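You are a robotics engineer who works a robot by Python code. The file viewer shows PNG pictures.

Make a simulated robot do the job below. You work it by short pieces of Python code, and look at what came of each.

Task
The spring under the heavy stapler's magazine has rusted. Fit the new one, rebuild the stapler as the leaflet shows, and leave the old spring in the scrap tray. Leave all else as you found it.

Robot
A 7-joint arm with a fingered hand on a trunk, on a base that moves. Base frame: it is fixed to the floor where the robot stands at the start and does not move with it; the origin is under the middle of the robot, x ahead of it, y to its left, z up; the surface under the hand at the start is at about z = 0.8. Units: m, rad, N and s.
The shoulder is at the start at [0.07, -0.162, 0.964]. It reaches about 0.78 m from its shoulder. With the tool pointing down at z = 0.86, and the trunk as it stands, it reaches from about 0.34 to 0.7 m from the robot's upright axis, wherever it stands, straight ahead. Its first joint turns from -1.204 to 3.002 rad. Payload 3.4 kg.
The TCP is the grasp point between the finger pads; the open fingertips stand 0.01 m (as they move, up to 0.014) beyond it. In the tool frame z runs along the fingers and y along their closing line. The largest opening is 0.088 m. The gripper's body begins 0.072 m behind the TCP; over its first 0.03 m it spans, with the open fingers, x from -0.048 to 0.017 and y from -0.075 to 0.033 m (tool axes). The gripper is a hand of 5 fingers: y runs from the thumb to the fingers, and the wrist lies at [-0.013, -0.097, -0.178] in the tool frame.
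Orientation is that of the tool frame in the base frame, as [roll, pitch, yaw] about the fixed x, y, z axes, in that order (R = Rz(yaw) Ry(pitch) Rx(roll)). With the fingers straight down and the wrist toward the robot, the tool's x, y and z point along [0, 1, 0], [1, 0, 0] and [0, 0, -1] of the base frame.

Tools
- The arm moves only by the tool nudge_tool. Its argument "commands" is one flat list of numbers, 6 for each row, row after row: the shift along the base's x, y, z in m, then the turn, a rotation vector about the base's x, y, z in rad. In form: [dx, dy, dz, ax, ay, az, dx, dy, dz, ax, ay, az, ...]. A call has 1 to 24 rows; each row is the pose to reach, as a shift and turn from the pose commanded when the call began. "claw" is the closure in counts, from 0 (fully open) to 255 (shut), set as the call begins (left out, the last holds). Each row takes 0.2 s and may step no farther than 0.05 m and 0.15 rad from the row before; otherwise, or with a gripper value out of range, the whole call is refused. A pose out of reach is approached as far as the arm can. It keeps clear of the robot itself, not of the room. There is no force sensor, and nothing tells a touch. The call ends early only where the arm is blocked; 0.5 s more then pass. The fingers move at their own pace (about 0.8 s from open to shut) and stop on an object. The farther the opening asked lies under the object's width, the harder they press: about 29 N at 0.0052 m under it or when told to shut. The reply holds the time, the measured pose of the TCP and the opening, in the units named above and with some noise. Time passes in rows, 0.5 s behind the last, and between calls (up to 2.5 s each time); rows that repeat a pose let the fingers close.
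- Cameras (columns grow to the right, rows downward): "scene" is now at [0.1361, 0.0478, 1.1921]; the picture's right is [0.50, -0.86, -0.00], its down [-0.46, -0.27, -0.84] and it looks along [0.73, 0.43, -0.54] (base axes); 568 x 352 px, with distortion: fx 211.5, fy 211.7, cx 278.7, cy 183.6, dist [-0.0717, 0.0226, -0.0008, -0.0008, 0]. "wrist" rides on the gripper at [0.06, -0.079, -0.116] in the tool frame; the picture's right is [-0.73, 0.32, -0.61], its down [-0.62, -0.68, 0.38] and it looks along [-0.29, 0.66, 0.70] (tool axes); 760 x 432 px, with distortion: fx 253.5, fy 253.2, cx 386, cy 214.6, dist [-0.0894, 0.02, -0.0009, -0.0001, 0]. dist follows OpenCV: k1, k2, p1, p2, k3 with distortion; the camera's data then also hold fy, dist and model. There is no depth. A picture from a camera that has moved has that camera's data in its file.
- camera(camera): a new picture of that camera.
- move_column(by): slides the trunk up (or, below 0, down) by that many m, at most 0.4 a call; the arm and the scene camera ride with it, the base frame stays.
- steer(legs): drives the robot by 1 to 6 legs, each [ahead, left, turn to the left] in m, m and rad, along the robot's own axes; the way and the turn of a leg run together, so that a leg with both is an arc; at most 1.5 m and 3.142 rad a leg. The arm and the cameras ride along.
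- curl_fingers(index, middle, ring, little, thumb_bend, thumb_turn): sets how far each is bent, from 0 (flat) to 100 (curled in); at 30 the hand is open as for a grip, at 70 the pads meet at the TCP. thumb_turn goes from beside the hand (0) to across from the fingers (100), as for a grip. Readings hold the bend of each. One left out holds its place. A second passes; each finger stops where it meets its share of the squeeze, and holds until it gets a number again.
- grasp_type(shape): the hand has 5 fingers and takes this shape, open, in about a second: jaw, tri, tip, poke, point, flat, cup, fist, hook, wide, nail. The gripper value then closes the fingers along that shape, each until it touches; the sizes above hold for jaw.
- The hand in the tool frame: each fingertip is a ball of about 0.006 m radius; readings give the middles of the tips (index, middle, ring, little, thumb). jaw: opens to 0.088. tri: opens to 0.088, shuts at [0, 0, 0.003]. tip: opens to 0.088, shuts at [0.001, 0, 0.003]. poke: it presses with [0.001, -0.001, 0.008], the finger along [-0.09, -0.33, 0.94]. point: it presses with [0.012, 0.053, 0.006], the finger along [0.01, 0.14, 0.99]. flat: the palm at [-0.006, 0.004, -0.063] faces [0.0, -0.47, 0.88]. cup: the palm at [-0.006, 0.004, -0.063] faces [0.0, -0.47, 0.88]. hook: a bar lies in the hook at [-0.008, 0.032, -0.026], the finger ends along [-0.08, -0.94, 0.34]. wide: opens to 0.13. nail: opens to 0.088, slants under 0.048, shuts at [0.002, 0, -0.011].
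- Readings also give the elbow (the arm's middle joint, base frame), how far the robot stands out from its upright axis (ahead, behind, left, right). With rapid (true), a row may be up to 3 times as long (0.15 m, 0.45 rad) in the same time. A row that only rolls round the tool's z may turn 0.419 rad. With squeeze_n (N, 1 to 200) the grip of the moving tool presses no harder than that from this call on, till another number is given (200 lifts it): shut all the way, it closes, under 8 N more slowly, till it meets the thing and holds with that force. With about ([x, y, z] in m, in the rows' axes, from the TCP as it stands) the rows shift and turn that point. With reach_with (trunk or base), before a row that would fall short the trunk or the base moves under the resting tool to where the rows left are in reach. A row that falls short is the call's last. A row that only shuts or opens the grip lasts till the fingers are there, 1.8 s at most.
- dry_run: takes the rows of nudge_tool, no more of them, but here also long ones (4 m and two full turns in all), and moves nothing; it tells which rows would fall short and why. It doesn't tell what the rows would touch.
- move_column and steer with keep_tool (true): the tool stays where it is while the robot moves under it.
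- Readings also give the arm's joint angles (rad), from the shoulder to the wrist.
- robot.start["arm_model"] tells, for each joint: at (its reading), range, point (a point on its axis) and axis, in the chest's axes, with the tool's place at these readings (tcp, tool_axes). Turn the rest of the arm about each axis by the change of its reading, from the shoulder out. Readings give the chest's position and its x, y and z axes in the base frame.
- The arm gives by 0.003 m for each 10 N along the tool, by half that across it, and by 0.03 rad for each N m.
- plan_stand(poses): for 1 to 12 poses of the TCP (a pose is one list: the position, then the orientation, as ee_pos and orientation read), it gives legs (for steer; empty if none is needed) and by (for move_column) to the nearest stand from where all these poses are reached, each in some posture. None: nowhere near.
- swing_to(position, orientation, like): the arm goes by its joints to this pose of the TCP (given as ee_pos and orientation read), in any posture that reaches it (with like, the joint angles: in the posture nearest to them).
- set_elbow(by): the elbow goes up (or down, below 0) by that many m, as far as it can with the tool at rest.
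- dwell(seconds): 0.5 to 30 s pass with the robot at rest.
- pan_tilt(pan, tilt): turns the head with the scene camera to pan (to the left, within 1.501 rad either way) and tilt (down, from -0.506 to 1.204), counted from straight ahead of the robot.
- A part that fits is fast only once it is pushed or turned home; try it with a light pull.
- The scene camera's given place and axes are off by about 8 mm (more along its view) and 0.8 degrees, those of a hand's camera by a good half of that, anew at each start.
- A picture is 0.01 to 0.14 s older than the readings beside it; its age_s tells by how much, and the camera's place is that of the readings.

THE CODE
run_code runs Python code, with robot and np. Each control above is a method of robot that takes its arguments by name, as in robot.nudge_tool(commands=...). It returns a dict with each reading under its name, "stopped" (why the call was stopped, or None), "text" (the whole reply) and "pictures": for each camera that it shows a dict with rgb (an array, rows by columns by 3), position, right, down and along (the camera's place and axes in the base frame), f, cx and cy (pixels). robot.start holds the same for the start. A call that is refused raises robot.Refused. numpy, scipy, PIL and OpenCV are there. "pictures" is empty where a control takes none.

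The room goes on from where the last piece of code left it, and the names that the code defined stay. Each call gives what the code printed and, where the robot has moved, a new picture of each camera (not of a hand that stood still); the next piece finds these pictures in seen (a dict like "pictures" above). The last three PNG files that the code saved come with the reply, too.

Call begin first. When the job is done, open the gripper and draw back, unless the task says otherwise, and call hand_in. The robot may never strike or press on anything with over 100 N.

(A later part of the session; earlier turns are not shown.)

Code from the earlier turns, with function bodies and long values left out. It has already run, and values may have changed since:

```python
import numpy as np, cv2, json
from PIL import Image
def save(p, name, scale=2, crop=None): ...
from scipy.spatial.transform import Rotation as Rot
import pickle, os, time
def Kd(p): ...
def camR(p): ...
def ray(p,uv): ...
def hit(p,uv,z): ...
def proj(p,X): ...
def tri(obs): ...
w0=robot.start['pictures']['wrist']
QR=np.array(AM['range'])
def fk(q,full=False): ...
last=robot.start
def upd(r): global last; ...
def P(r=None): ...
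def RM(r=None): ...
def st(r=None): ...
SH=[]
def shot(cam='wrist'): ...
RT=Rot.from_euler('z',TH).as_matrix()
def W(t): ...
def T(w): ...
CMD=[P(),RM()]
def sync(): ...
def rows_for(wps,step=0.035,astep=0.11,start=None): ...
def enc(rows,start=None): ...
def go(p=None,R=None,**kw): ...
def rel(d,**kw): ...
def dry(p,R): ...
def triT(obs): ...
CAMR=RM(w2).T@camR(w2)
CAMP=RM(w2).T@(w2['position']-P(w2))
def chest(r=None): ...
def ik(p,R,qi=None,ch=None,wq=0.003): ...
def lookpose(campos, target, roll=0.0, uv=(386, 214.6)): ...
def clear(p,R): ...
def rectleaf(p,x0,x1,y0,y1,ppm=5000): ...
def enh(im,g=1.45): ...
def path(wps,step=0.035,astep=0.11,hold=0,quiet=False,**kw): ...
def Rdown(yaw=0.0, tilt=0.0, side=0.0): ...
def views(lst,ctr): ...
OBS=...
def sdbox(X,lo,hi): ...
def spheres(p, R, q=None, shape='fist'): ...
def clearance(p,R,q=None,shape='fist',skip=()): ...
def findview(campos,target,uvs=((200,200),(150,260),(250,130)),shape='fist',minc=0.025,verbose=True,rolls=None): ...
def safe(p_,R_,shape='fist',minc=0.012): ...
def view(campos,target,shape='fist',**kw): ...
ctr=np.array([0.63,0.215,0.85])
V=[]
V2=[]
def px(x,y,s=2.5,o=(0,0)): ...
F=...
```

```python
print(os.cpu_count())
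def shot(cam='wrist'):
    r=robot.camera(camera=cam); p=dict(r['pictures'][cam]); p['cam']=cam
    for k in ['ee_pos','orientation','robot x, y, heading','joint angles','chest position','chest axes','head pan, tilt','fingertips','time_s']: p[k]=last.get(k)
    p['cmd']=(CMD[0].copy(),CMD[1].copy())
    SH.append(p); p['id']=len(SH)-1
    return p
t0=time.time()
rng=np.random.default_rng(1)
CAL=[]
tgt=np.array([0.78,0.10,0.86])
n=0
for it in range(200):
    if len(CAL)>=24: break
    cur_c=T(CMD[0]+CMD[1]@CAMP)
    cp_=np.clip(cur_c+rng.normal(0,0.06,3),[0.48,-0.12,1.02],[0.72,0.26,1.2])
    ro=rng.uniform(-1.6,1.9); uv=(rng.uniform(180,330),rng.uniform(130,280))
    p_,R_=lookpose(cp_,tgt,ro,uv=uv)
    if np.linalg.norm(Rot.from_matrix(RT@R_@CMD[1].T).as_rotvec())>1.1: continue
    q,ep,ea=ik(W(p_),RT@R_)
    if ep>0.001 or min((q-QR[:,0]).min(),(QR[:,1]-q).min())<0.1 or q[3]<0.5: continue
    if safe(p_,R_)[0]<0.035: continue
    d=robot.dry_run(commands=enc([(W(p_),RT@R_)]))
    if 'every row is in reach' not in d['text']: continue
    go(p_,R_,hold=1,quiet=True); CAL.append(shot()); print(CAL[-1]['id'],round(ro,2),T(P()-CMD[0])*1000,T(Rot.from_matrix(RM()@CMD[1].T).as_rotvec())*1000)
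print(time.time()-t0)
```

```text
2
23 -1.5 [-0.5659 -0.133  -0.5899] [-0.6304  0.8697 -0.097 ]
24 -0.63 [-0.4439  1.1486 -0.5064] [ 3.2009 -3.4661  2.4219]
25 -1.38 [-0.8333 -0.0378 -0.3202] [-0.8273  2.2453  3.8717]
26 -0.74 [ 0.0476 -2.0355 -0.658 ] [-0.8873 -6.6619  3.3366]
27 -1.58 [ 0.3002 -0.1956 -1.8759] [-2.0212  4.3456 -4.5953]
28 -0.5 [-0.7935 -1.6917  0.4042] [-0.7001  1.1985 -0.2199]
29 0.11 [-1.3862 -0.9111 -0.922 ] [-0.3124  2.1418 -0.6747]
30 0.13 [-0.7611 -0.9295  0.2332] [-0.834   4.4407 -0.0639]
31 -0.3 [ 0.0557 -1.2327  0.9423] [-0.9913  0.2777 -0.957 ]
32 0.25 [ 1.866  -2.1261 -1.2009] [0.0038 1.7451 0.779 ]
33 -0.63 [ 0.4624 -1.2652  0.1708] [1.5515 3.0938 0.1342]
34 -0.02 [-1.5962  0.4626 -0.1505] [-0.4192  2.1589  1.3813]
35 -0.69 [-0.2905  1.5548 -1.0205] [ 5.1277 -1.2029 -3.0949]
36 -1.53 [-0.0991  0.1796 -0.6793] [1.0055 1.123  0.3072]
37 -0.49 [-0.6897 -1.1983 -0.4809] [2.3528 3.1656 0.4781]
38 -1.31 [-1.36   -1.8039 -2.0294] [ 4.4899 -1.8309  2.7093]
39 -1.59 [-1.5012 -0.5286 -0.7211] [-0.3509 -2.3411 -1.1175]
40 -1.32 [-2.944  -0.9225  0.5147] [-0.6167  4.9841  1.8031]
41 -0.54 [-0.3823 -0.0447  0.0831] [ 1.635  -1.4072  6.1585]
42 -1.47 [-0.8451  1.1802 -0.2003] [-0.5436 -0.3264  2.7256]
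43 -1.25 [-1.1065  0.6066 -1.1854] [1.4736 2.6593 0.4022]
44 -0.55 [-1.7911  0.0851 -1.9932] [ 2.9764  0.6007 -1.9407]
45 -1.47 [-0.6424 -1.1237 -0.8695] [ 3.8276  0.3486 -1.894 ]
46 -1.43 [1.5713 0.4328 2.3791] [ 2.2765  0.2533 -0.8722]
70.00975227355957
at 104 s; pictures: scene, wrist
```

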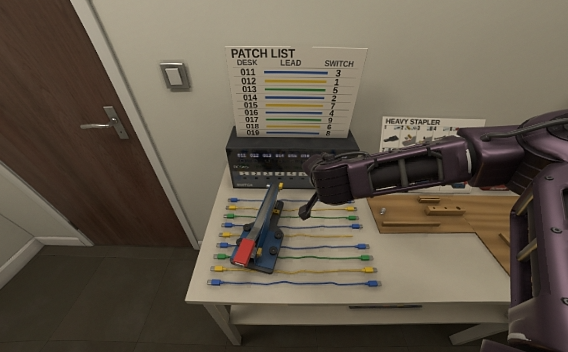

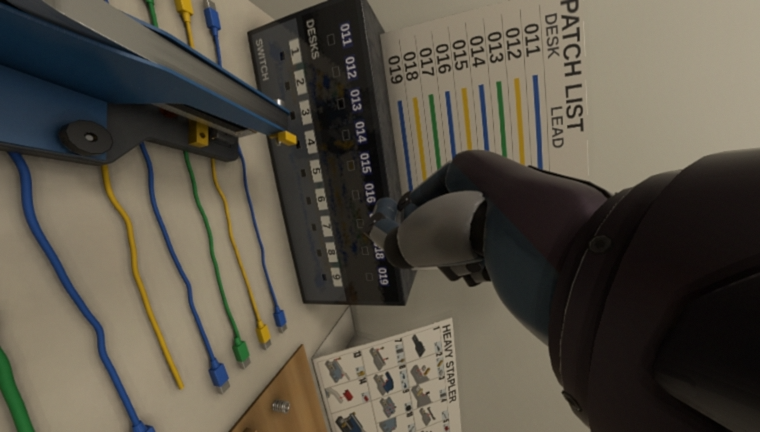

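```python
from scipy.sparse import lil_matrix
from scipy.spatial import cKDTree
HM=np.full((432,760),255,np.uint8)
cv2.fillPoly(HM,[np.array([(355,215),(380,185),(455,140),(520,150),(600,178),(680,145),(760,140),(760,432),(555,432),(540,350),(485,295),(430,290),(375,270)])],0)
HMJ=HM.copy(); cv2.fillPoly(HMJ,[np.array([(325,325),(400,250),(480,280),(345,358)])],0)
sift=cv2.SIFT_create(nfeatures=2500,contrastThreshold=0.015)
Kw,Dw=Kd(w0)
def undist(uv,K=Kw,D=Dw):
    return cv2.undistortPointsIter(np.array(uv,float).reshape(-1,1,2),K,D,None,None,(3,60,1e-10))[:,0]
def feats(s,mask=None):
    if 'kp' in s: return
    g=cv2.cvtColor(s['rgb'],cv2.COLOR_RGB2GRAY); g=np.clip(g*1.4,0,255).astype(np.uint8)
    kp,de=sift.detectAndCompute(g,HMJ if mask is None else mask)
    s['kp']=np.array([k.pt for k in kp])-0.25; de=np.sqrt(de/(de.sum(1,keepdims=True)+1e-9)); s['de']=de.astype(np.float32)
    n=undist(s['kp']); v=np.c_[n,np.ones(len(n))]; s['bv']=v/np.linalg.norm(v,axis=1)[:,None]
def match(a,b,tol=0.03,pa=None,pb=None):
    oa,Ra=pa or (a['position'],camR(a)); ob,Rb=pb or (b['position'],camR(b))
    va=a['bv']@Ra.T; vb=b['bv']@Rb.T; t=ob-oa
    if np.linalg.norm(t)<0.015: G=np.ones((len(va),len(vb)),bool)&((va@vb.T)>np.cos(0.15))
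    else:
        na=np.cross(t,va); na/=np.linalg.norm(na,axis=1)[:,None]
        G=np.abs(na@vb.T)<tol
    S=a['de']@b['de'].T; D=np.sqrt(np.maximum(2-2*S,0)); D[~G]=2
    j=D.argmin(1); d1=D[np.arange(len(j)),j]; D2=D.copy(); D2[np.arange(len(j)),j]=2
    ok=(d1<0.75*D2.min(1))&(d1<0.42)&(D.argmin(0)[j]==np.arange(len(j)))
    return np.c_[np.nonzero(ok)[0],j[ok]]
WS=[s for s in SH if s['cam']=='wrist' and s['ee_pos'] is not None]
for s in WS: feats(s)
t0=time.time()
M={}
for i in range(len(WS)):
    for j in range(i+1,len(WS)):
        if np.linalg.norm(WS[i]['position']-WS[j]['position'])>0.35: continue
        m=match(WS[i],WS[j])
        if len(m)>=15: M[i,j]=m
print(len(M),time.time()-t0,[len(s['kp']) for s in WS])
def tracks(M,WS,minlen=3):
    par={}
    def fd(x):
        while par.setdefault(x,x)!=x: par[x]=par[par[x]]; x=par[x]
        return x
    for (i,j),m in M.items():
        for a_,b_ in m: par[fd((i,a_))]=fd((j,b_))
    G={}
    for x in list(par): G.setdefault(fd(x),[]).append(x)
    out=[]
    for g in G.values():
        ids=[x[0] for x in g]
        g=[x for x in g if ids.count(x[0])==1]
        if len(g)>=minlen and len(g)>0.7*len(ids): out.append(g)
    return out
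TR=tracks(M,WS,4); print(len(TR),sum(map(len,TR)))
```

```text
526 10.758830070495605 [954, 1299, 1478, 1325, 1155, 1139, 1187, 983, 949, 849, 998, 1157, 1213, 1378, 853, 1420, 1202, 913, 1265, 1160, 1593, 988, 1086, 1274, 1277, 1386, 1634, 1093, 1301, 1470, 1019, 1109, 926, 1211, 1003, 1066, 941, 1170, 1061, 1258, 1177, 1501, 1467]
1807 11122
at 104 s; pictures: none, as the robot has not moved
```

```python
import scipy.sparse as sp, scipy.sparse.linalg as spl
def skew(v):
    v=np.atleast_2d(v); S=np.zeros((len(v),3,3)); S[:,0,1]=-v[:,2];S[:,0,2]=v[:,1];S[:,1,0]=v[:,2];S[:,1,2]=-v[:,0];S[:,2,0]=-v[:,1];S[:,2,1]=v[:,0]; return S
def pj(Xc,I):
    x=Xc[:,0]/Xc[:,2];y=Xc[:,1]/Xc[:,2];r2=x*x+y*y;k=1+I[4]*r2+I[5]*r2*r2
    return np.c_[I[0]*(x*k+2*I[6]*x*y+I[7]*(r2+2*x*x))+I[2],I[1]*(y*k+I[6]*(r2+2*y*y)+2*I[7]*x*y)+I[3]]
I0=np.array([253.5,253.2,386,214.6,-0.0894,0.02,-0.0009,-0.0001])
def toolpose(s): return np.array(s['ee_pos'],float),Rot.from_euler('xyz',s['orientation']).as_matrix()
def BA(WS,TR,iters=14,sig_t=0.0008,sig_r=0.0015,freeI=True):
    n=len(WS); C=np.array([s['position'] for s in WS],float); Rc=np.array([camR(s) for s in WS]); Cr=C.copy(); Rr=Rc.copy()
    TP=np.array([toolpose(s)[0] for s in WS]); TRm=np.array([toolpose(s)[1] for s in WS])
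    ci=[];pi=[];uv=[];X=[]
    for g in TR:
        A=np.zeros((3,3));b=np.zeros(3)
        for i,k in g:
            v=Rc[i]@WS[i]['bv'][k];Mm=np.eye(3)-np.outer(v,v);A+=Mm;b+=Mm@C[i]
        if np.linalg.eigvalsh(A)[0]<0.01: continue
        x=np.linalg.solve(A,b); e=[];ok=True
        for i,k in g:
            xc=Rc[i].T@(x-C[i]); 
            if xc[2]<0.03: ok=False;break
            e.append(np.linalg.norm(pj(xc[None],I0)[0]-WS[i]['kp'][k]))
        if not ok or np.max(e)>15: continue
        for i,k in g: ci.append(i);pi.append(len(X));uv.append(WS[i]['kp'][k])
        X.append(x)
    ci=np.array(ci);pi=np.array(pi);uv=np.array(uv);X=np.array(X);m=len(X);I=I0.copy()
    Xp=CAMP.copy();XR=CAMR.copy();Yp=np.zeros(3);YR=np.eye(3)
    N=6*n+3*m+8+12; oI=6*n+3*m; oX=oI+8
    for it in range(iters):
        Xc=np.einsum('nji,nj->ni',Rc[ci],X[pi]-C[ci]); u=pj(Xc,I); r=u-uv
        Jx=np.stack([(pj(Xc+np.eye(3)[k]*1e-6,I)-u)/1e-6 for k in range(3)],2)
        JI=np.stack([(pj(Xc,I+np.eye(8)[k]*1e-6)-u)/1e-6 for k in range(8)],2)
        JP_=Jx@Rc[ci].transpose(0,2,1); Jr=Jx@skew(Xc)
        e=np.linalg.norm(r,axis=1); sc=max(0.4,4*0.6**it); w=1/np.sqrt(1+(e/sc)**2)/0.4
        blk=np.concatenate([-JP_,Jr,JP_,JI],2)*w[:,None,None]
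        cols=np.c_[6*ci[:,None]+np.arange(6),6*n+3*pi[:,None]+np.arange(3),np.tile(oI+np.arange(8),(len(ci),1))]
        J=sp.csr_matrix((blk.ravel(),(np.repeat(np.arange(2*len(ci)),17),np.repeat(cols,2,0).ravel())),shape=(2*len(ci),N))
        res=(r*w[:,None]).ravel()
        Jp=np.zeros((12*n+8,N));rp=np.zeros(12*n+8)
        for i in range(n):
            for h,(bp,bR,ep_,eR,o) in enumerate([(TP[i],TRm[i],Xp,XR,oX),(Cr[i],Rr[i],Yp,YR,oX+6)]):
                k=12*i+6*h; stt=sig_t*(1 if h==0 else 1.2)
                rp[k:k+3]=(C[i]-bp-bR@ep_)/stt; Jp[k:k+3,6*i:6*i+3]=np.eye(3)/stt; Jp[k:k+3,o:o+3]=-bR/stt
                rp[k+3:k+6]=Rot.from_matrix((bR@eR).T@Rc[i]).as_rotvec()/sig_r; Jp[k+3:k+6,6*i+3:6*i+6]=np.eye(3)/sig_r; Jp[k+3:k+6,o+3:o+6]=-np.eye(3)/sig_r
        sI=np.array([2,2,2,2,.005,.003,.0005,.0005])*(1 if freeI else 1e-4); rp[-8:]=(I-I0)/sI; Jp[-8:,oI:oI+8]=np.diag(1/sI)
        J=sp.vstack([J,sp.csr_matrix(Jp)]).tocsr(); res=np.r_[res,rp]
        H=(J.T@J+sp.eye(N)*1e-2).tocsc(); lu=spl.splu(H); d=-lu.solve(J.T@res)
        dc=d[:6*n].reshape(n,6); C+=dc[:,:3]; Rc=Rc@Rot.from_rotvec(dc[:,3:]).as_matrix(); X+=d[6*n:oI].reshape(m,3); I+=d[oI:oX]
        Xp=Xp+d[oX:oX+3]; XR=XR@Rot.from_rotvec(d[oX+3:oX+6]).as_matrix(); Yp=Yp+d[oX+6:oX+9]; YR=YR@Rot.from_rotvec(d[oX+9:]).as_matrix()
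    E=np.zeros((N,20)); E[oI:,:]=np.eye(20); cov=lu.solve(E)[oI:]
    print('pts',m,'obs',len(e),'median px',np.median(e)); print('I',I,'\nsd',np.sqrt(np.diag(cov)))
    print('Xp',Xp*1000,'dXR',Rot.from_matrix(CAMR.T@XR).as_rotvec()*1000,'Yp',Yp*1000,'YR',Rot.from_matrix(YR).as_rotvec()*1000)
    rr=rp[:-8].reshape(n,12)*np.r_[[sig_t]*3,[sig_r]*3,[sig_t*1.2]*3,[sig_r]*3]*1000
    print('res sd',rr.std(0))
    return dict(C=C,R=Rc,X=X,I=I,Xp=Xp,XR=XR,Yp=Yp,YR=YR,rr=rr,ci=ci,pi=pi,e=e,uv=uv)
B1=BA(WS,TR); B0=BA(WS,TR,freeI=False)
print(np.c_[[s['id'] for s in WS],B0['rr']].round(1))
```

```text
pts 1349 obs 8164 median px 0.22241063873490297
I [253.616  253.2501 385.55   214.3722  -0.0899   0.0202  -0.0006   0.0001] 
sd [0.1427 0.1402 0.1618 0.1491 0.0003 0.0001 0.0001 0.0001 0.0002 0.0002 0.0004 0.0006 0.0006 0.0004 0.0003 0.0002 0.0004 0.0006 0.0006 0.0004]
Xp [  59.0129  -85.6296 -117.9361] dXR [-6.7889  5.7581  3.525 ] Yp [-0.6292  4.9548 -6.1832] YR [-5.1774  6.6256 -0.7994]
res sd [0.5996 0.6105 0.6216 1.0318 0.9302 0.8904 0.5988 0.685  0.6803 0.9013 0.81   0.8534]
pts 1349 obs 8164 median px 0.22388711362320723
I [253.5    253.2    386.     214.6     -0.0894   0.02    -0.0009  -0.0001] 
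sd [0.0002 0.0002 0.0002 0.0002 0.     0.     0.     0.     0.0002 0.0002 0.0003 0.0004 0.0004 0.0004 0.0003 0.0002 0.0003 0.0004 0.0004 0.0004]
Xp [  58.6661  -85.6427 -118.1139] dXR [-6.9681  6.1953  3.6979] Yp [-0.2738  5.1118 -6.215 ] YR [-5.3556  7.0631 -0.626 ]
res sd [0.6231 0.6186 0.6262 1.0711 0.9224 0.8736 0.5969 0.6779 0.6655 0.9267 0.8413 0.8883]
[[ 3.  -1.3 -0.9  0.5  0.2 -0.4 -2.9 -0.5  0.2 -0.7 -1.4 -1.3  1.4]
 [ 4.   0.4  0.3  1.2 -1.2  0.5  0.1 -0.8 -0.3 -0.4  0.7  0.3  0.5]
 [ 5.  -0.1  0.5  0.7  0.1 -0.3  0.3 -0.1 -1.  -0.6  1.   1.3 -0.2]
 [ 6.   1.9  0.1  1.1 -0.9 -0.7  0.  -0.6  0.   0.2  0.6 -0.3  0.2]
 [ 7.   0.7 -0.6 -0.5  0.4 -0.1  0.6 -0.1 -0.4  0.1 -0.4  0.3 -1. ]
 [ 8.   0.5 -0.4  0.7 -1.   0.2  0.5 -0.2  0.4 -0.5  0.9  1.   0.8]
 [ 9.   0.5  0.6 -0.4 -0.3  0.5  0.4 -0.8 -1.1 -1.2 -0.1  0.1  1.5]
 [10.   0.4  0.6  0.3 -0.   1.3 -0.7 -0.6 -0.3  0.4 -0.7 -0.4  1. ]
 [11.   0.7  0.5 -0.4 -0.6 -0.8 -0.3 -0.8 -0.9  0.1 -0.2 -1.3 -0.2]
 [12.  -0.1 -0.4 -0.  -0.3  1.2 -0.4  0.5  0.6  1.2  1.2 -1.3  0.3]
 [13.  -0.4  1.   0.2  0.7 -0.1 -0.2 -0.5 -0.2 -0.7 -0.2 -0.6  0.2]
 [14.   0.2  0.2  0.1 -1.5 -0.   0.1 -1.   0.1  0.   0.9  0.4  0.5]
 [15.  -1.1 -0.4 -0.6 -0.1 -0.8  0.4  0.5  0.4 -0.   1.4 -0.8  0.1]
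 [17.  -0.3  0.4  0.5  0.2 -0.8 -0.2 -0.1 -0.6 -0.8  0.6  0.8 -0.4]
 [18.   0.8  0.6  0.5 -0.7 -1.  -1.  -0.4 -0.4 -1.2  1.2 -1.   0.4]
 [19.   1.8 -0.9 -0.2 -0.1 -1.5 -1.2  0.   0.3 -1.3 -0.7  0.8 -0.4]
 [20.   0.3 -0.6 -0.8 -0.3  0.9  1.5  0.9  0.1  0.6 -1.7 -0.5 -1.5]
 [21.   0.2  0.1  1.  -0.6  0.1  0.8  0.2 -0.1 -0.6  0.5  0.9 -2.1]
 [22.  -0.3  0.4 -0.  -1.3  0.7  0.1 -0.8 -0.6 -0.2 -0.1 -1.2 -0.1]
 [23.  -0.2  0.6  0.4  1.2 -0.4  0.1 -0.8  0.5 -0.5  0.1 -1.2 -0.6]
 [24.   0.1 -0.7  1.3  0.5 -0.5 -0.6 -0.4 -0.1 -1.1  1.8  0.7 -0.5]
 [25.   0.2 -0.1  0.1 -1.5 -0.2 -0.  -0.5  0.8 -0.7  1.4 -0.2 -1.2]
 [26.   0.9  0.7  0.9 -2.4 -2.4  1.1  0.1  0.5 -0.3 -2.1  0.6  1.3]
 [27.   0.4 -0.4  0.4  1.1  0.8  0.  -0.6  2.1 -0.5 -0.4  0.4  0. ]
 [28.   0.3  0.6 -0.9  0.8 -0.6 -1.1 -0.4 -0.7 -0.4  0.5  0.3  1. ]
 [29.  -0.1  0.5  0.3 -0.1 -0.5  0.1  0.3 -0.5 -0.2 -0.7  0.5  0.2]
 [30.   0.1 -0.4 -0.8  1.3  1.7  1.3 -0.2 -0.4  0.7  0.5  0.4  0.7]
 [31.  -0.1  0.2 -0.6 -1.8 -0.2  0.2  0.9 -0.1 -1.  -0.1  0.7  0.2]
 [32.  -0.   0.4  0.7  0.1  1.3  1.  -0.1 -1.2 -0.9 -0.4 -1.1 -0.6]
 [33.  -0.5 -0.1 -0.   1.9 -1.1  0.8  0.3 -0.  -0.6 -1.  -0.7  1.1]
 [34.   0.5  0.5 -0.8  0.1  2.6 -1.1  0.1 -1.6  0.3  0.4  0.4 -0.2]
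 [35.  -0.7 -1.4 -0.2  2.1 -0.3 -0.6 -0.1  0.2  0.4 -1.1 -1.  -0.9]
 [36.  -0.2 -1.1 -0.5 -1.1 -0.2  1.3 -1.   0.2 -1.3  1.3 -1.6  2.1]
 [37.   0.2  0.3 -0.   0.1  0.3 -0.9 -1.   0.8  0.5 -0.  -0.5 -0.9]
 [38.   0.5  0.9  1.  -0.5 -0.9 -0.7 -0.1  0.2  0.1 -0.8 -0.3 -1. ]
 [39.   0.9 -0.3  0.1  2.5 -0.8  1.6 -1.7  0.3 -0.6 -1.   1.8 -1.6]
 [40.   1.1  1.4 -1.1 -0.8  1.4 -0.   1.   1.6 -0.   0.7  0.5  0.6]
 [41.  -0.  -0.1  0.2 -0.6  0.9  0.2 -1.2  0.6  0.5 -1.  -0.3  0.1]
 [42.   0.7 -0.8  0.2  1.3  0.  -1.5 -0.7  0.3  1.  -0.3  0.5 -0.5]
 [43.   0.1 -1.   0.1  0.4  0.4  0.   0.8  0.5  0.2  0.2  0.4  0.2]
 [44.   0.3 -0.5  0.8 -0.4  0.5  0.7 -0.9 -0.1  0.5 -0.9  0.5  0.9]
 [45.  -0.4 -0.   1.2  1.5 -0.9 -0.7 -0.6 -0.1 -0.6  1.   0.4 -0.6]
 [46.  -0.5 -0.1 -0.5  1.6  0.2  0.8 -0.5  0.4  1.3 -1.3  1.5 -0.9]]
at 104 s; pictures: none, as the robot has not moved
```

```python
HE={k:B0[k] for k in ['Xp','XR','Yp','YR']}
CAMP0,CAMR0=CAMP.copy(),CAMR.copy()
def setpose(s,C,R):
    s['position']=np.array(C); s['right'],s['down'],s['along']=R[:,0].copy(),R[:,1].copy(),R[:,2].copy()
def prior(s):
    if 'raw' not in s: s['raw']=(np.array(s['position'],float),camR(s))
    c,R=s['raw']; c2=c+R@HE['Yp']; R2=R@HE['YR']
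    if s.get('ee_pos') is None: return c2,R2
    tp,tR=toolpose(s); c1=tp+tR@HE['Xp']; R1=tR@HE['XR']
    return (c1+c2)/2, R1@Rot.from_rotvec(0.5*Rot.from_matrix(R1.T@R2).as_rotvec()).as_matrix()
def fix(s): setpose(s,*prior(s)); return s
for i,s in enumerate(WS):
    fix(s); setpose(s,B0['C'][i],B0['R'][i])
fix(w0); fix(SH[1])
CAMP,CAMR=HE['Xp'],HE['XR']
_shot0=shot
def shot(cam='wrist'):
    s=_shot0(cam)
    if cam=='wrist': fix(s)
    return s
def toolfromcam(s):
    R=camR(s)@HE['XR'].T; return s['position']-R@HE['Xp'],R
for k,o in F.items(): print(k,triT([(SH[i],px(*uv)) for i,uv in o.items()]))
# commanded vs vision pose
for s in CAL:
    p_,R_=toolfromcam(s); print(s['id'],T(p_-s['cmd'][0])*1000,T(Rot.from_matrix(R_@s['cmd'][1].T).as_rotvec())*1000)
```

```text
nFL (array([0.6247, 0.2776, 0.835 ]), [array([ 0., -0.]), array([-0.2,  0.2]), array([-0.3, -0.1])])
nFR (array([0.5972, 0.1736, 0.8344]), [array([-0.1, -0. ]), array([0.4, 0. ]), array([-0.3, -0. ]), array([ 0.1, -0.2]), array([0.2, 0. ])])
nRR (array([0.5411, 0.1883, 0.835 ]), [array([ 0.4, -0.5]), array([-0.2,  0.3]), array([-0.2, -0.1]), array([ 0.4, -0.1]), array([-0.2,  0.3])])
nRL (array([0.5685, 0.2926, 0.8341]), [array([-0.3,  0.3]), array([-0.5, -0.1])])
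guide (array([0.6974, 0.1825, 0.8311]), [array([-0.2,  0.3]), array([ 0.3, -0.3]), array([0.2, 0.3]), array([-0.2, -0. ])])
kinkR (array([0.5716, 0.2252, 0.9018]), [array([-3. ,  0.3]), array([2.1, 0.1]), array([-1. ,  0.7]), array([ 2. , -0.4])])
kinkL (array([0.5772, 0.2444, 0.9048]), [array([-0.4,  1.7]), array([ 0.2, -1.3]), array([-2.8,  1. ])])
cutlead (array([ 0.6129, -0.0777,  0.8051]), [array([0.5, 0.3]), array([-0.5, -0. ])])
fclip (array([0.7484, 0.1678, 0.9099]), [array([0. , 0.1]), array([0.4, 0.9]), array([0.9, 0. ]), array([-0.9, -0.6]), array([-0.2,  1.8])])
23 [-0.403   0.6377 -0.2469] [0.2591 0.4714 0.7398]
24 [-0.5644  0.5408  0.7797] [ 2.7966 -3.3038  3.254 ]
25 [-0.6447 -0.3857 -0.2749] [-1.3332  2.6773  2.5019]
26 [ 0.8839 -1.6947 -0.2167] [ 0.7646 -3.6176  2.4979]
27 [ 0.592  -0.5839 -1.3225] [-2.037   3.6083 -3.4879]
28 [-0.3019 -1.1288 -0.4626] [-1.5362  1.1638  0.9934]
29 [-1.2961 -0.3836 -0.628 ] [ 0.0747  2.1787 -0.3505]
30 [-0.6315 -1.5527 -0.4538] [-0.9459  3.1226 -2.193 ]
31 [-0.187  -1.1549  0.1568] [-0.9321  1.8079 -1.8856]
32 [ 2.0658 -1.8701 -0.4371] [-0.5737  1.2491 -0.6813]
33 [-0.0203 -0.8937  0.1045] [3.2893 3.3971 1.7216]
34 [-0.6602  0.4592 -0.8792] [-2.043   0.4436 -0.1892]
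35 [-1.3921  0.693  -1.1319] [ 5.5517 -1.9213 -1.1   ]
36 [-0.5271 -0.8903 -1.2309] [ 1.7179  2.172  -0.8699]
37 [-0.4079 -1.0143 -0.4744] [1.5825 2.5947 0.5051]
38 [-0.6724 -1.2132 -1.1441] [ 3.2745 -1.5859  2.7393]
39 [-0.8448 -0.7674 -0.8095] [ 0.5802 -0.6773  1.3184]
40 [-1.37   -0.1006 -0.3577] [0.1878 4.1113 0.7182]
41 [-0.3952 -0.2985  0.351 ] [ 1.6642 -1.5593  5.0664]
42 [-0.5244  0.376   0.0231] [-1.3597 -0.7449  4.4736]
43 [-1.2687 -0.288  -0.9882] [1.7785 2.311  0.6828]
44 [-1.7138 -0.5948 -1.2138] [ 3.017   0.4573 -2.8914]
45 [-0.9518 -0.8261  0.1771] [ 3.5656  1.28   -0.301 ]
46 [1.1628 0.739  1.9331] [ 3.3388 -0.3388  0.3861]
at 104 s; pictures: none, as the robot has not moved
```

```python
def setS(o,yaw,R=None):
    global SO,SR
    SO=np.array(o,float); SR=Rot.from_euler('z',yaw).as_matrix() if R is None else R
setS([(0.5411+0.5685)/2,(0.1883+0.2926)/2,0.8],np.radians(-14.8))
def S2T(x): return SO+np.array(x,float)/1000@SR.T
def T2S(t): return (np.array(t)-SO)@SR*1000
def triS(obs):
    X,e=tri(obs); return T2S(T(X)).round(1),[tuple(map(float,x)) for x in e]
OBS['stapler']=([0.44,0.15,0.8],[0.78,0.32,0.94])
go([0.58,-0.02,1.04],Rdown(0.6,0.2))
V3=[]
for cp_,tg in [(S2T([140,-190,110]),S2T([130,0,55])),(S2T([30,-200,110]),S2T([20,0,60]))]:
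    s=view(cp_,tg,uvs=((200,200),(170,260),(250,150),(250,330),(200,100)),minc=0.02)
    if s: V3.append(s)
for s,n in zip(V3,'abc'): save(enh(s['rgb'],1.4),n+'.png',2.5,crop=(0,0,520,432))
```

```text
at T [ 0.5796 -0.0201  1.0415] err mm(T) [-0.4 -0.1  1.5] ang [ 0.003 -0.001 -0.002] w 0.0807 q [2.086, 1.162, -2.164, 2.059, 1.379, -0.569, 0.421]
[0.6416 0.021  0.91  ] (array([0.7391, 0.1339, 0.9597]), array([ 1.39,  0.48, -2.07,  0.99,  0.88,  0.85, -0.21]), np.float64(-1.6), (200, 100), (np.float64(0.024060625493765055), 'stapler'))
at T [0.7384 0.1333 0.9608] err mm(T) [-0.7 -0.6  1.1] ang [-0.001 -0.     0.001] w 0.0807 q [1.124, 0.534, -1.457, 1.005, 0.168, 0.702, 0.131]
shot 47
[0.5327 0.0394 0.91  ] (array([0.6555, 0.1149, 0.8471]), array([ 1.19,  0.68, -1.85,  1.33,  0.59,  0.28,  0.88]), np.float64(-0.4), (200, 100), (np.float64(0.02517165558757229), 'stapler'))
unsafe path (np.float64(0.010308983278482231), 'stapler')
at 109 s; pictures: scene, wrist, a.png
```

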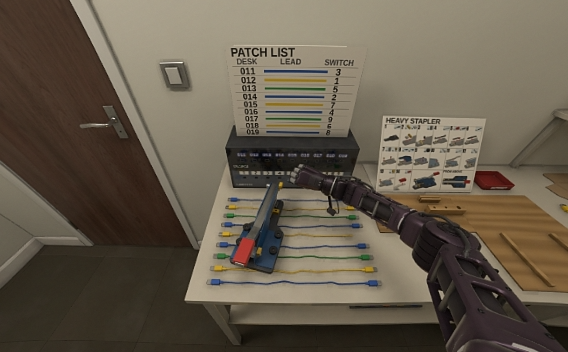

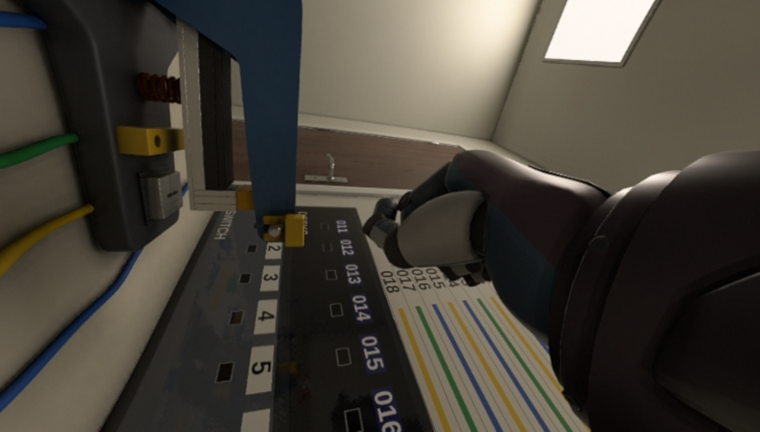

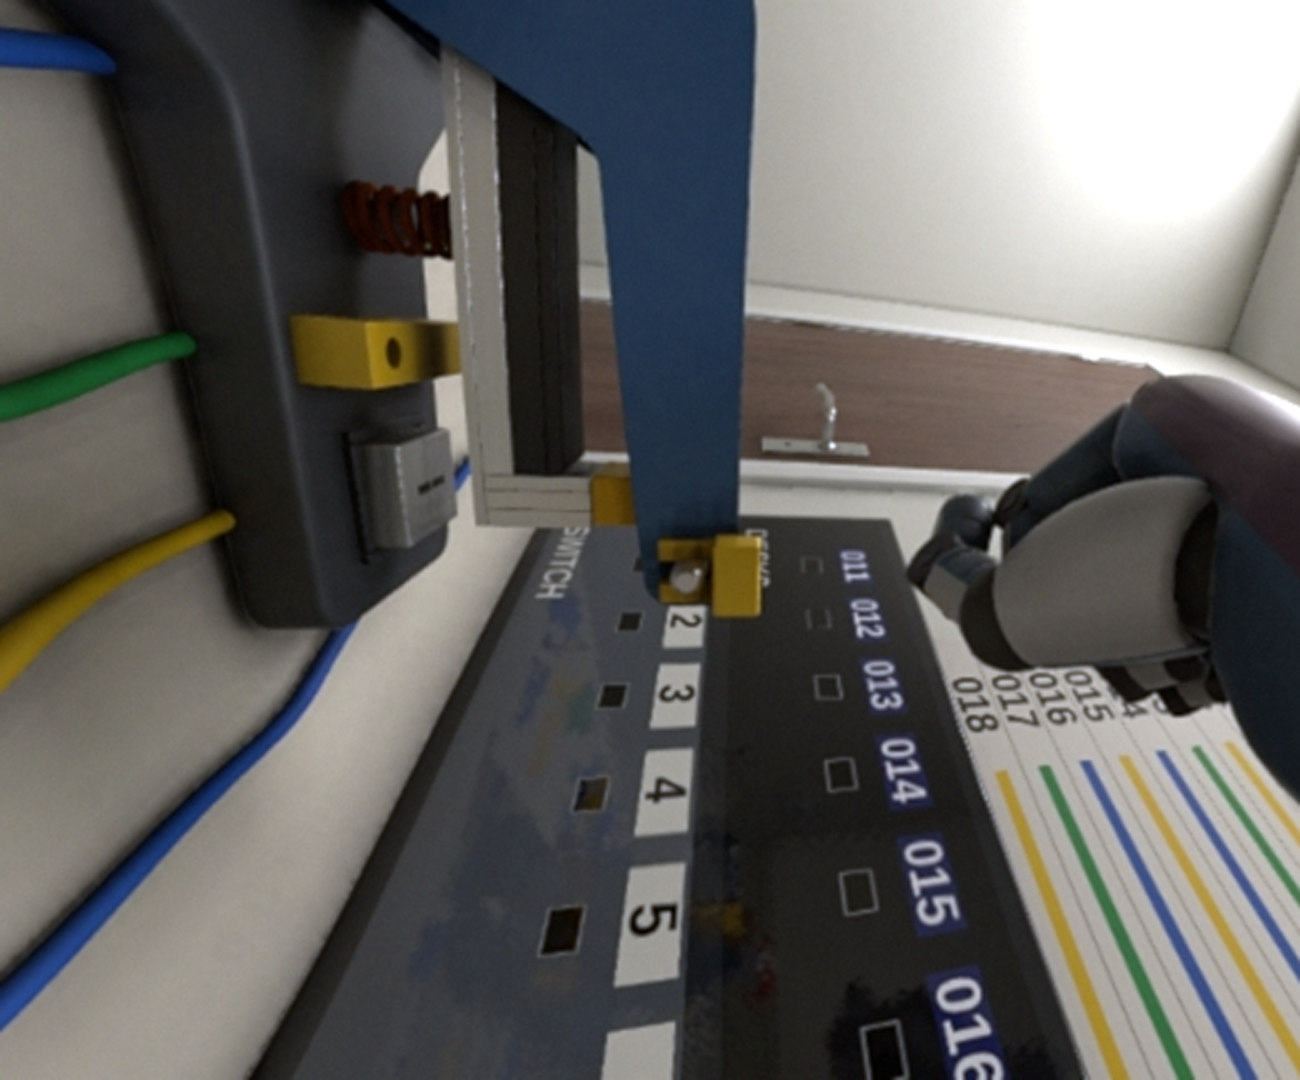

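```python
print(last['elbow'],T(last['elbow']))
def rect(s,o,ax,ay,xr,yr,ppmm=5,g=1.4,grid=10,frame=None,marks=()):
    # plane in S frame (mm): o + x*ax + y*ay ; y up in the picture
    frame=frame or S2T
    xs=np.arange(xr[0],xr[1],1/ppmm); ys=np.arange(yr[1],yr[0],-1/ppmm); gx,gy=np.meshgrid(xs,ys)
    X=np.array(o,float)+gx[...,None]*np.array(ax,float)+gy[...,None]*np.array(ay,float)
    Xw=frame(X.reshape(-1,3))@RT.T
    Xc=(Xw-s['position'])@camR(s); bad=(Xc[:,2]<0.01)|(np.hypot(Xc[:,0],Xc[:,1])>2.4*Xc[:,2])
    I=np.r_[s['f'],s['fy'],s['cx'],s['cy'],s['dist'][:4]]
    uv=pj(np.where(bad[:,None],[0,0,1.],Xc),I); uv[bad]=-99; uv=uv.reshape(len(ys),len(xs),2).astype(np.float32)
    im=cv2.remap(s['rgb'],uv[...,0],uv[...,1],cv2.INTER_CUBIC)
    im=(255*np.clip(im/255.*np.array([1,1.06,1.2])*g,0,1)**0.75).astype(np.uint8)
    if grid:
        ov=im.copy()
        for x in np.arange(np.ceil(xr[0]/grid)*grid,xr[1],grid):
            c=int(round((x-xr[0])*ppmm)); cv2.line(ov,(c,0),(c,im.shape[0]),(0,255,255),1); cv2.putText(im,'%g'%x,(c+1,10),0,0.38,(255,0,255),1);cv2.putText(ov,'%g'%x,(c+1,10),0,0.38,(255,0,255),1)
        for y in np.arange(np.ceil(yr[0]/grid)*grid,yr[1],grid):
            c=int(round((yr[1]-y)*ppmm)); cv2.line(ov,(0,c),(im.shape[1],c),(0,255,255),1); cv2.putText(im,'%g'%y,(0,c-2),0,0.38,(255,0,255),1);cv2.putText(ov,'%g'%y,(0,c-2),0,0.38,(255,0,255),1)
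        im=cv2.addWeighted(im,0.75,ov,0.25,0)
    for (x,y) in marks: cv2.drawMarker(im,(int(round((x-xr[0])*ppmm)),int(round((yr[1]-y)*ppmm))),(255,0,0),cv2.MARKER_CROSS,14,1)
    return im
def sv(im,n): Image.fromarray(im).save(n+'.png')
sv(rect(SH[47],[0,-12,0],[1,0,0],[0,0,1],(60,235),(-10,125),8),'a')
sv(rect(SH[20],[0,-16,0],[1,0,0],[0,0,1],(-115,235),(0,150),4),'b')
sv(rect(SH[18],[0,-16,0],[1,0,0],[0,0,1],(-115,235),(0,150),4),'c')
```

```text
[0.423, 0.0042, 1.0664] [ 0.4025 -0.1302  1.0664]
at 109 s; pictures: a.png, b.png, c.png
```

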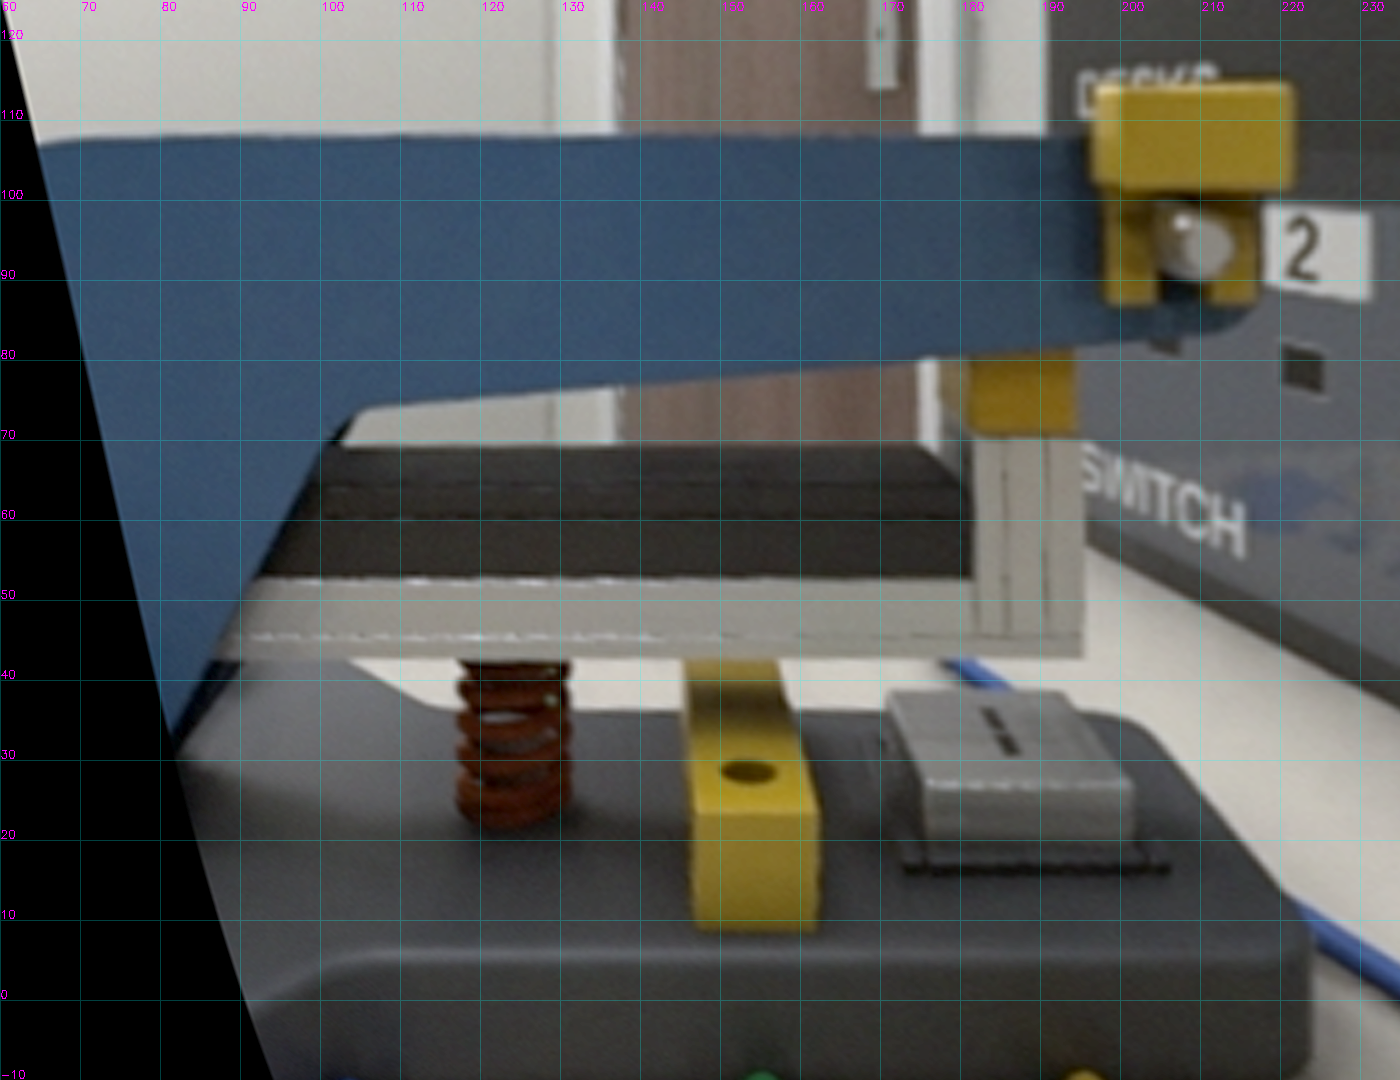

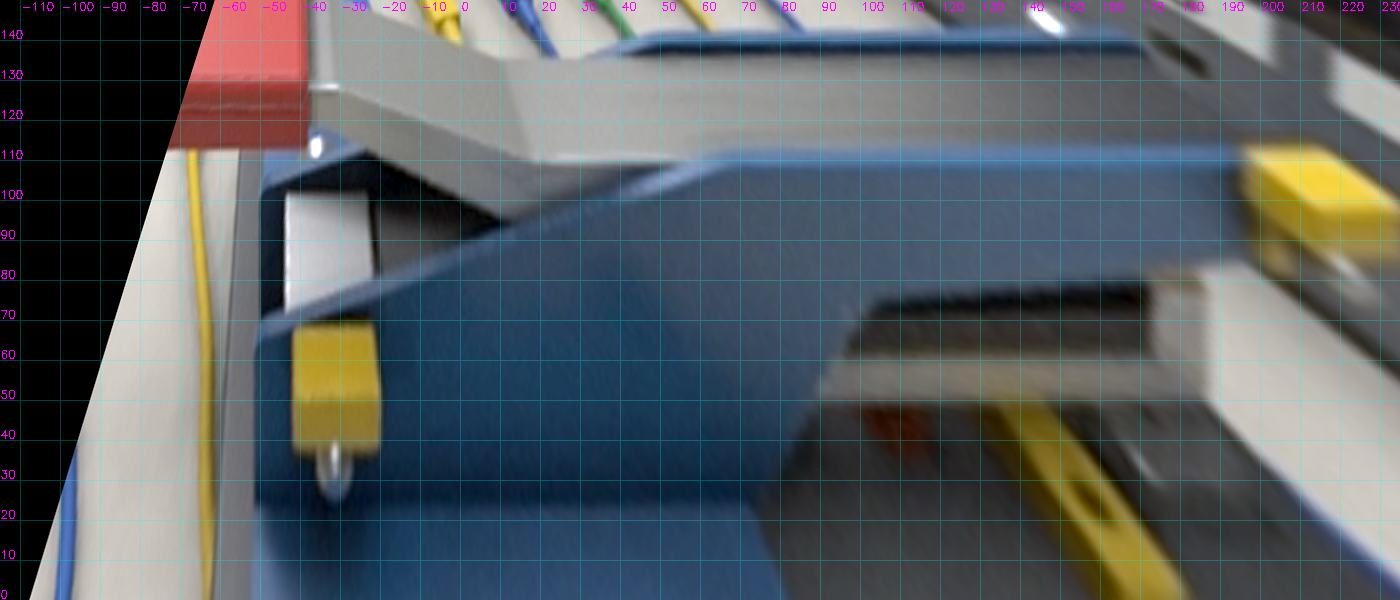

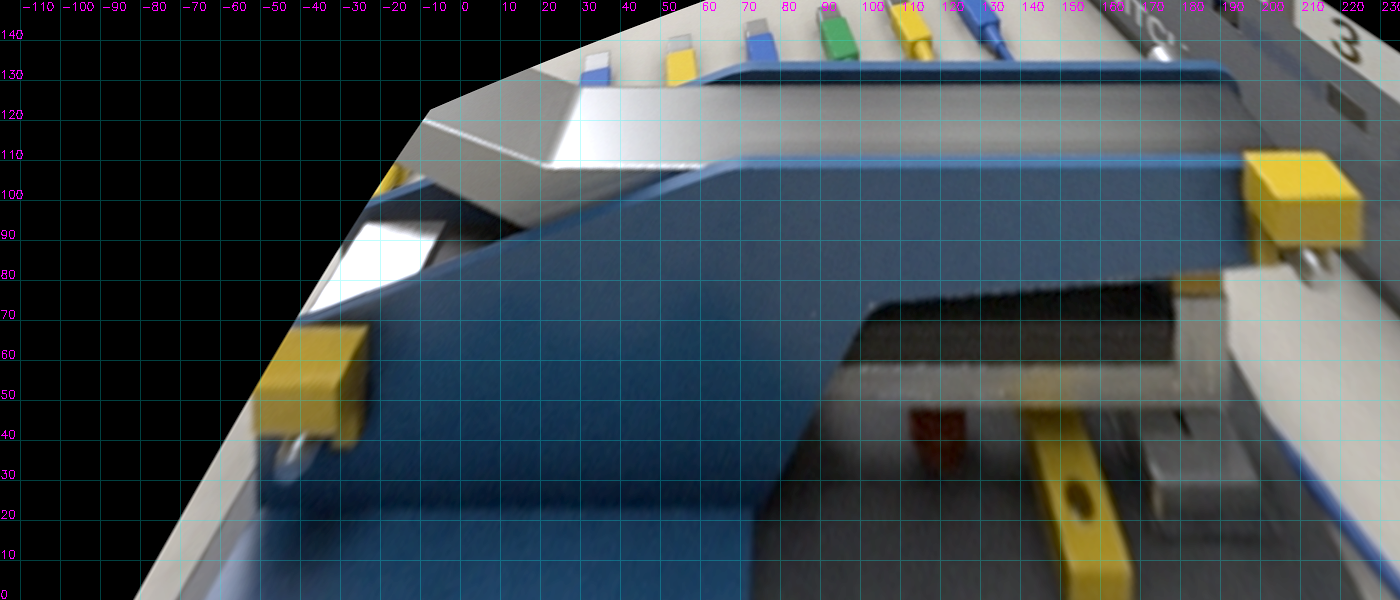

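```python
sv(rect(SH[47],[0,-33.5,0],[1,0,0],[0,0,1],(90,235),(-15,45),9,grid=5,g=2),'a')
sv(rect(SH[46],[0,-67.4,0],[1,0,0],[0,0,1],(-20,110),(-15,45),9,grid=5,g=2),'b')
XT=B0['X']@RT
for nm,m in dict(board=(XT[:,0]>0.64)&(XT[:,0]<0.8)&(XT[:,1]<-0.18),leads=(XT[:,0]>0.45)&(XT[:,0]<0.8)&(XT[:,1]>-0.15)&(XT[:,1]<0.12)).items():
    print(nm,np.sort(XT[m&(XT[:,2]<0.83),2]).round(4))
print('c1',triT([(w0,(245,153)),(SH[1],(219,225)),(SH[3],(221,318)),(SH[20],px(1076,977))]))
print('c2',triT([(w0,(298,59)),(SH[1],(260,142.5)),(SH[3],(292.5,223)),(SH[20],px(1170,751)),(SH[19],px(1022,866))]))
print('panel BL',triT([(SH[19],px(567,236)),(SH[20],px(753,155)),(SH[21],px(734,393))]))
print('panel BR',triT([(SH[19],px(990,778)),(SH[22],px(1127,386)),(SH[21],px(690,997)),(SH[18],px(1184,172))]))
```

```text
board [0.7975 0.7997 0.8063 0.8079 0.8094 0.8095 0.8098 0.8101 0.812  0.8192 0.8195 0.8231 0.824  0.8241 0.8245 0.8267 0.8278]
leads [0.7957 0.7959 0.7962 0.7984 0.7989 0.799  0.7991 0.7994 0.7997 0.8    0.8004 0.801  0.8012 0.8034 0.8047 0.8049 0.8053 0.8056 0.806  0.8061 0.8061 0.8065
 0.8069 0.8072 0.8073 0.8075 0.8078 0.8082 0.8086 0.8086 0.8088 0.8089 0.8095 0.8103 0.8103 0.8103 0.8104 0.8107 0.8109 0.8111 0.8112 0.8113 0.8119 0.8122
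 0.8127 0.8152]
c1 (array([ 0.6261, -0.1786,  0.8026]), [array([0.9, 0.4]), array([-0.6,  0.1]), array([ 0.2, -1.2]), array([-0.,  1.])])
c2 (array([ 0.8104, -0.1799,  0.8025]), [array([0.3, 0.1]), array([-0.8, -0.3]), array([0.5, 0.5]), array([-0.1,  0. ]), array([ 0.1, -0.1])])
panel BL (array([0.848 , 0.3641, 0.8005]), [array([ 0.5, -0.1]), array([-0.4,  0. ]), array([0. , 0.1])])
panel BR (array([ 0.8434, -0.113 ,  0.8024]), [array([0. , 0.3]), array([-0.4, -0.3]), array([-0.4,  0.7]), array([-0.3, -1. ])])
at 109 s; pictures: a.png, b.png
```

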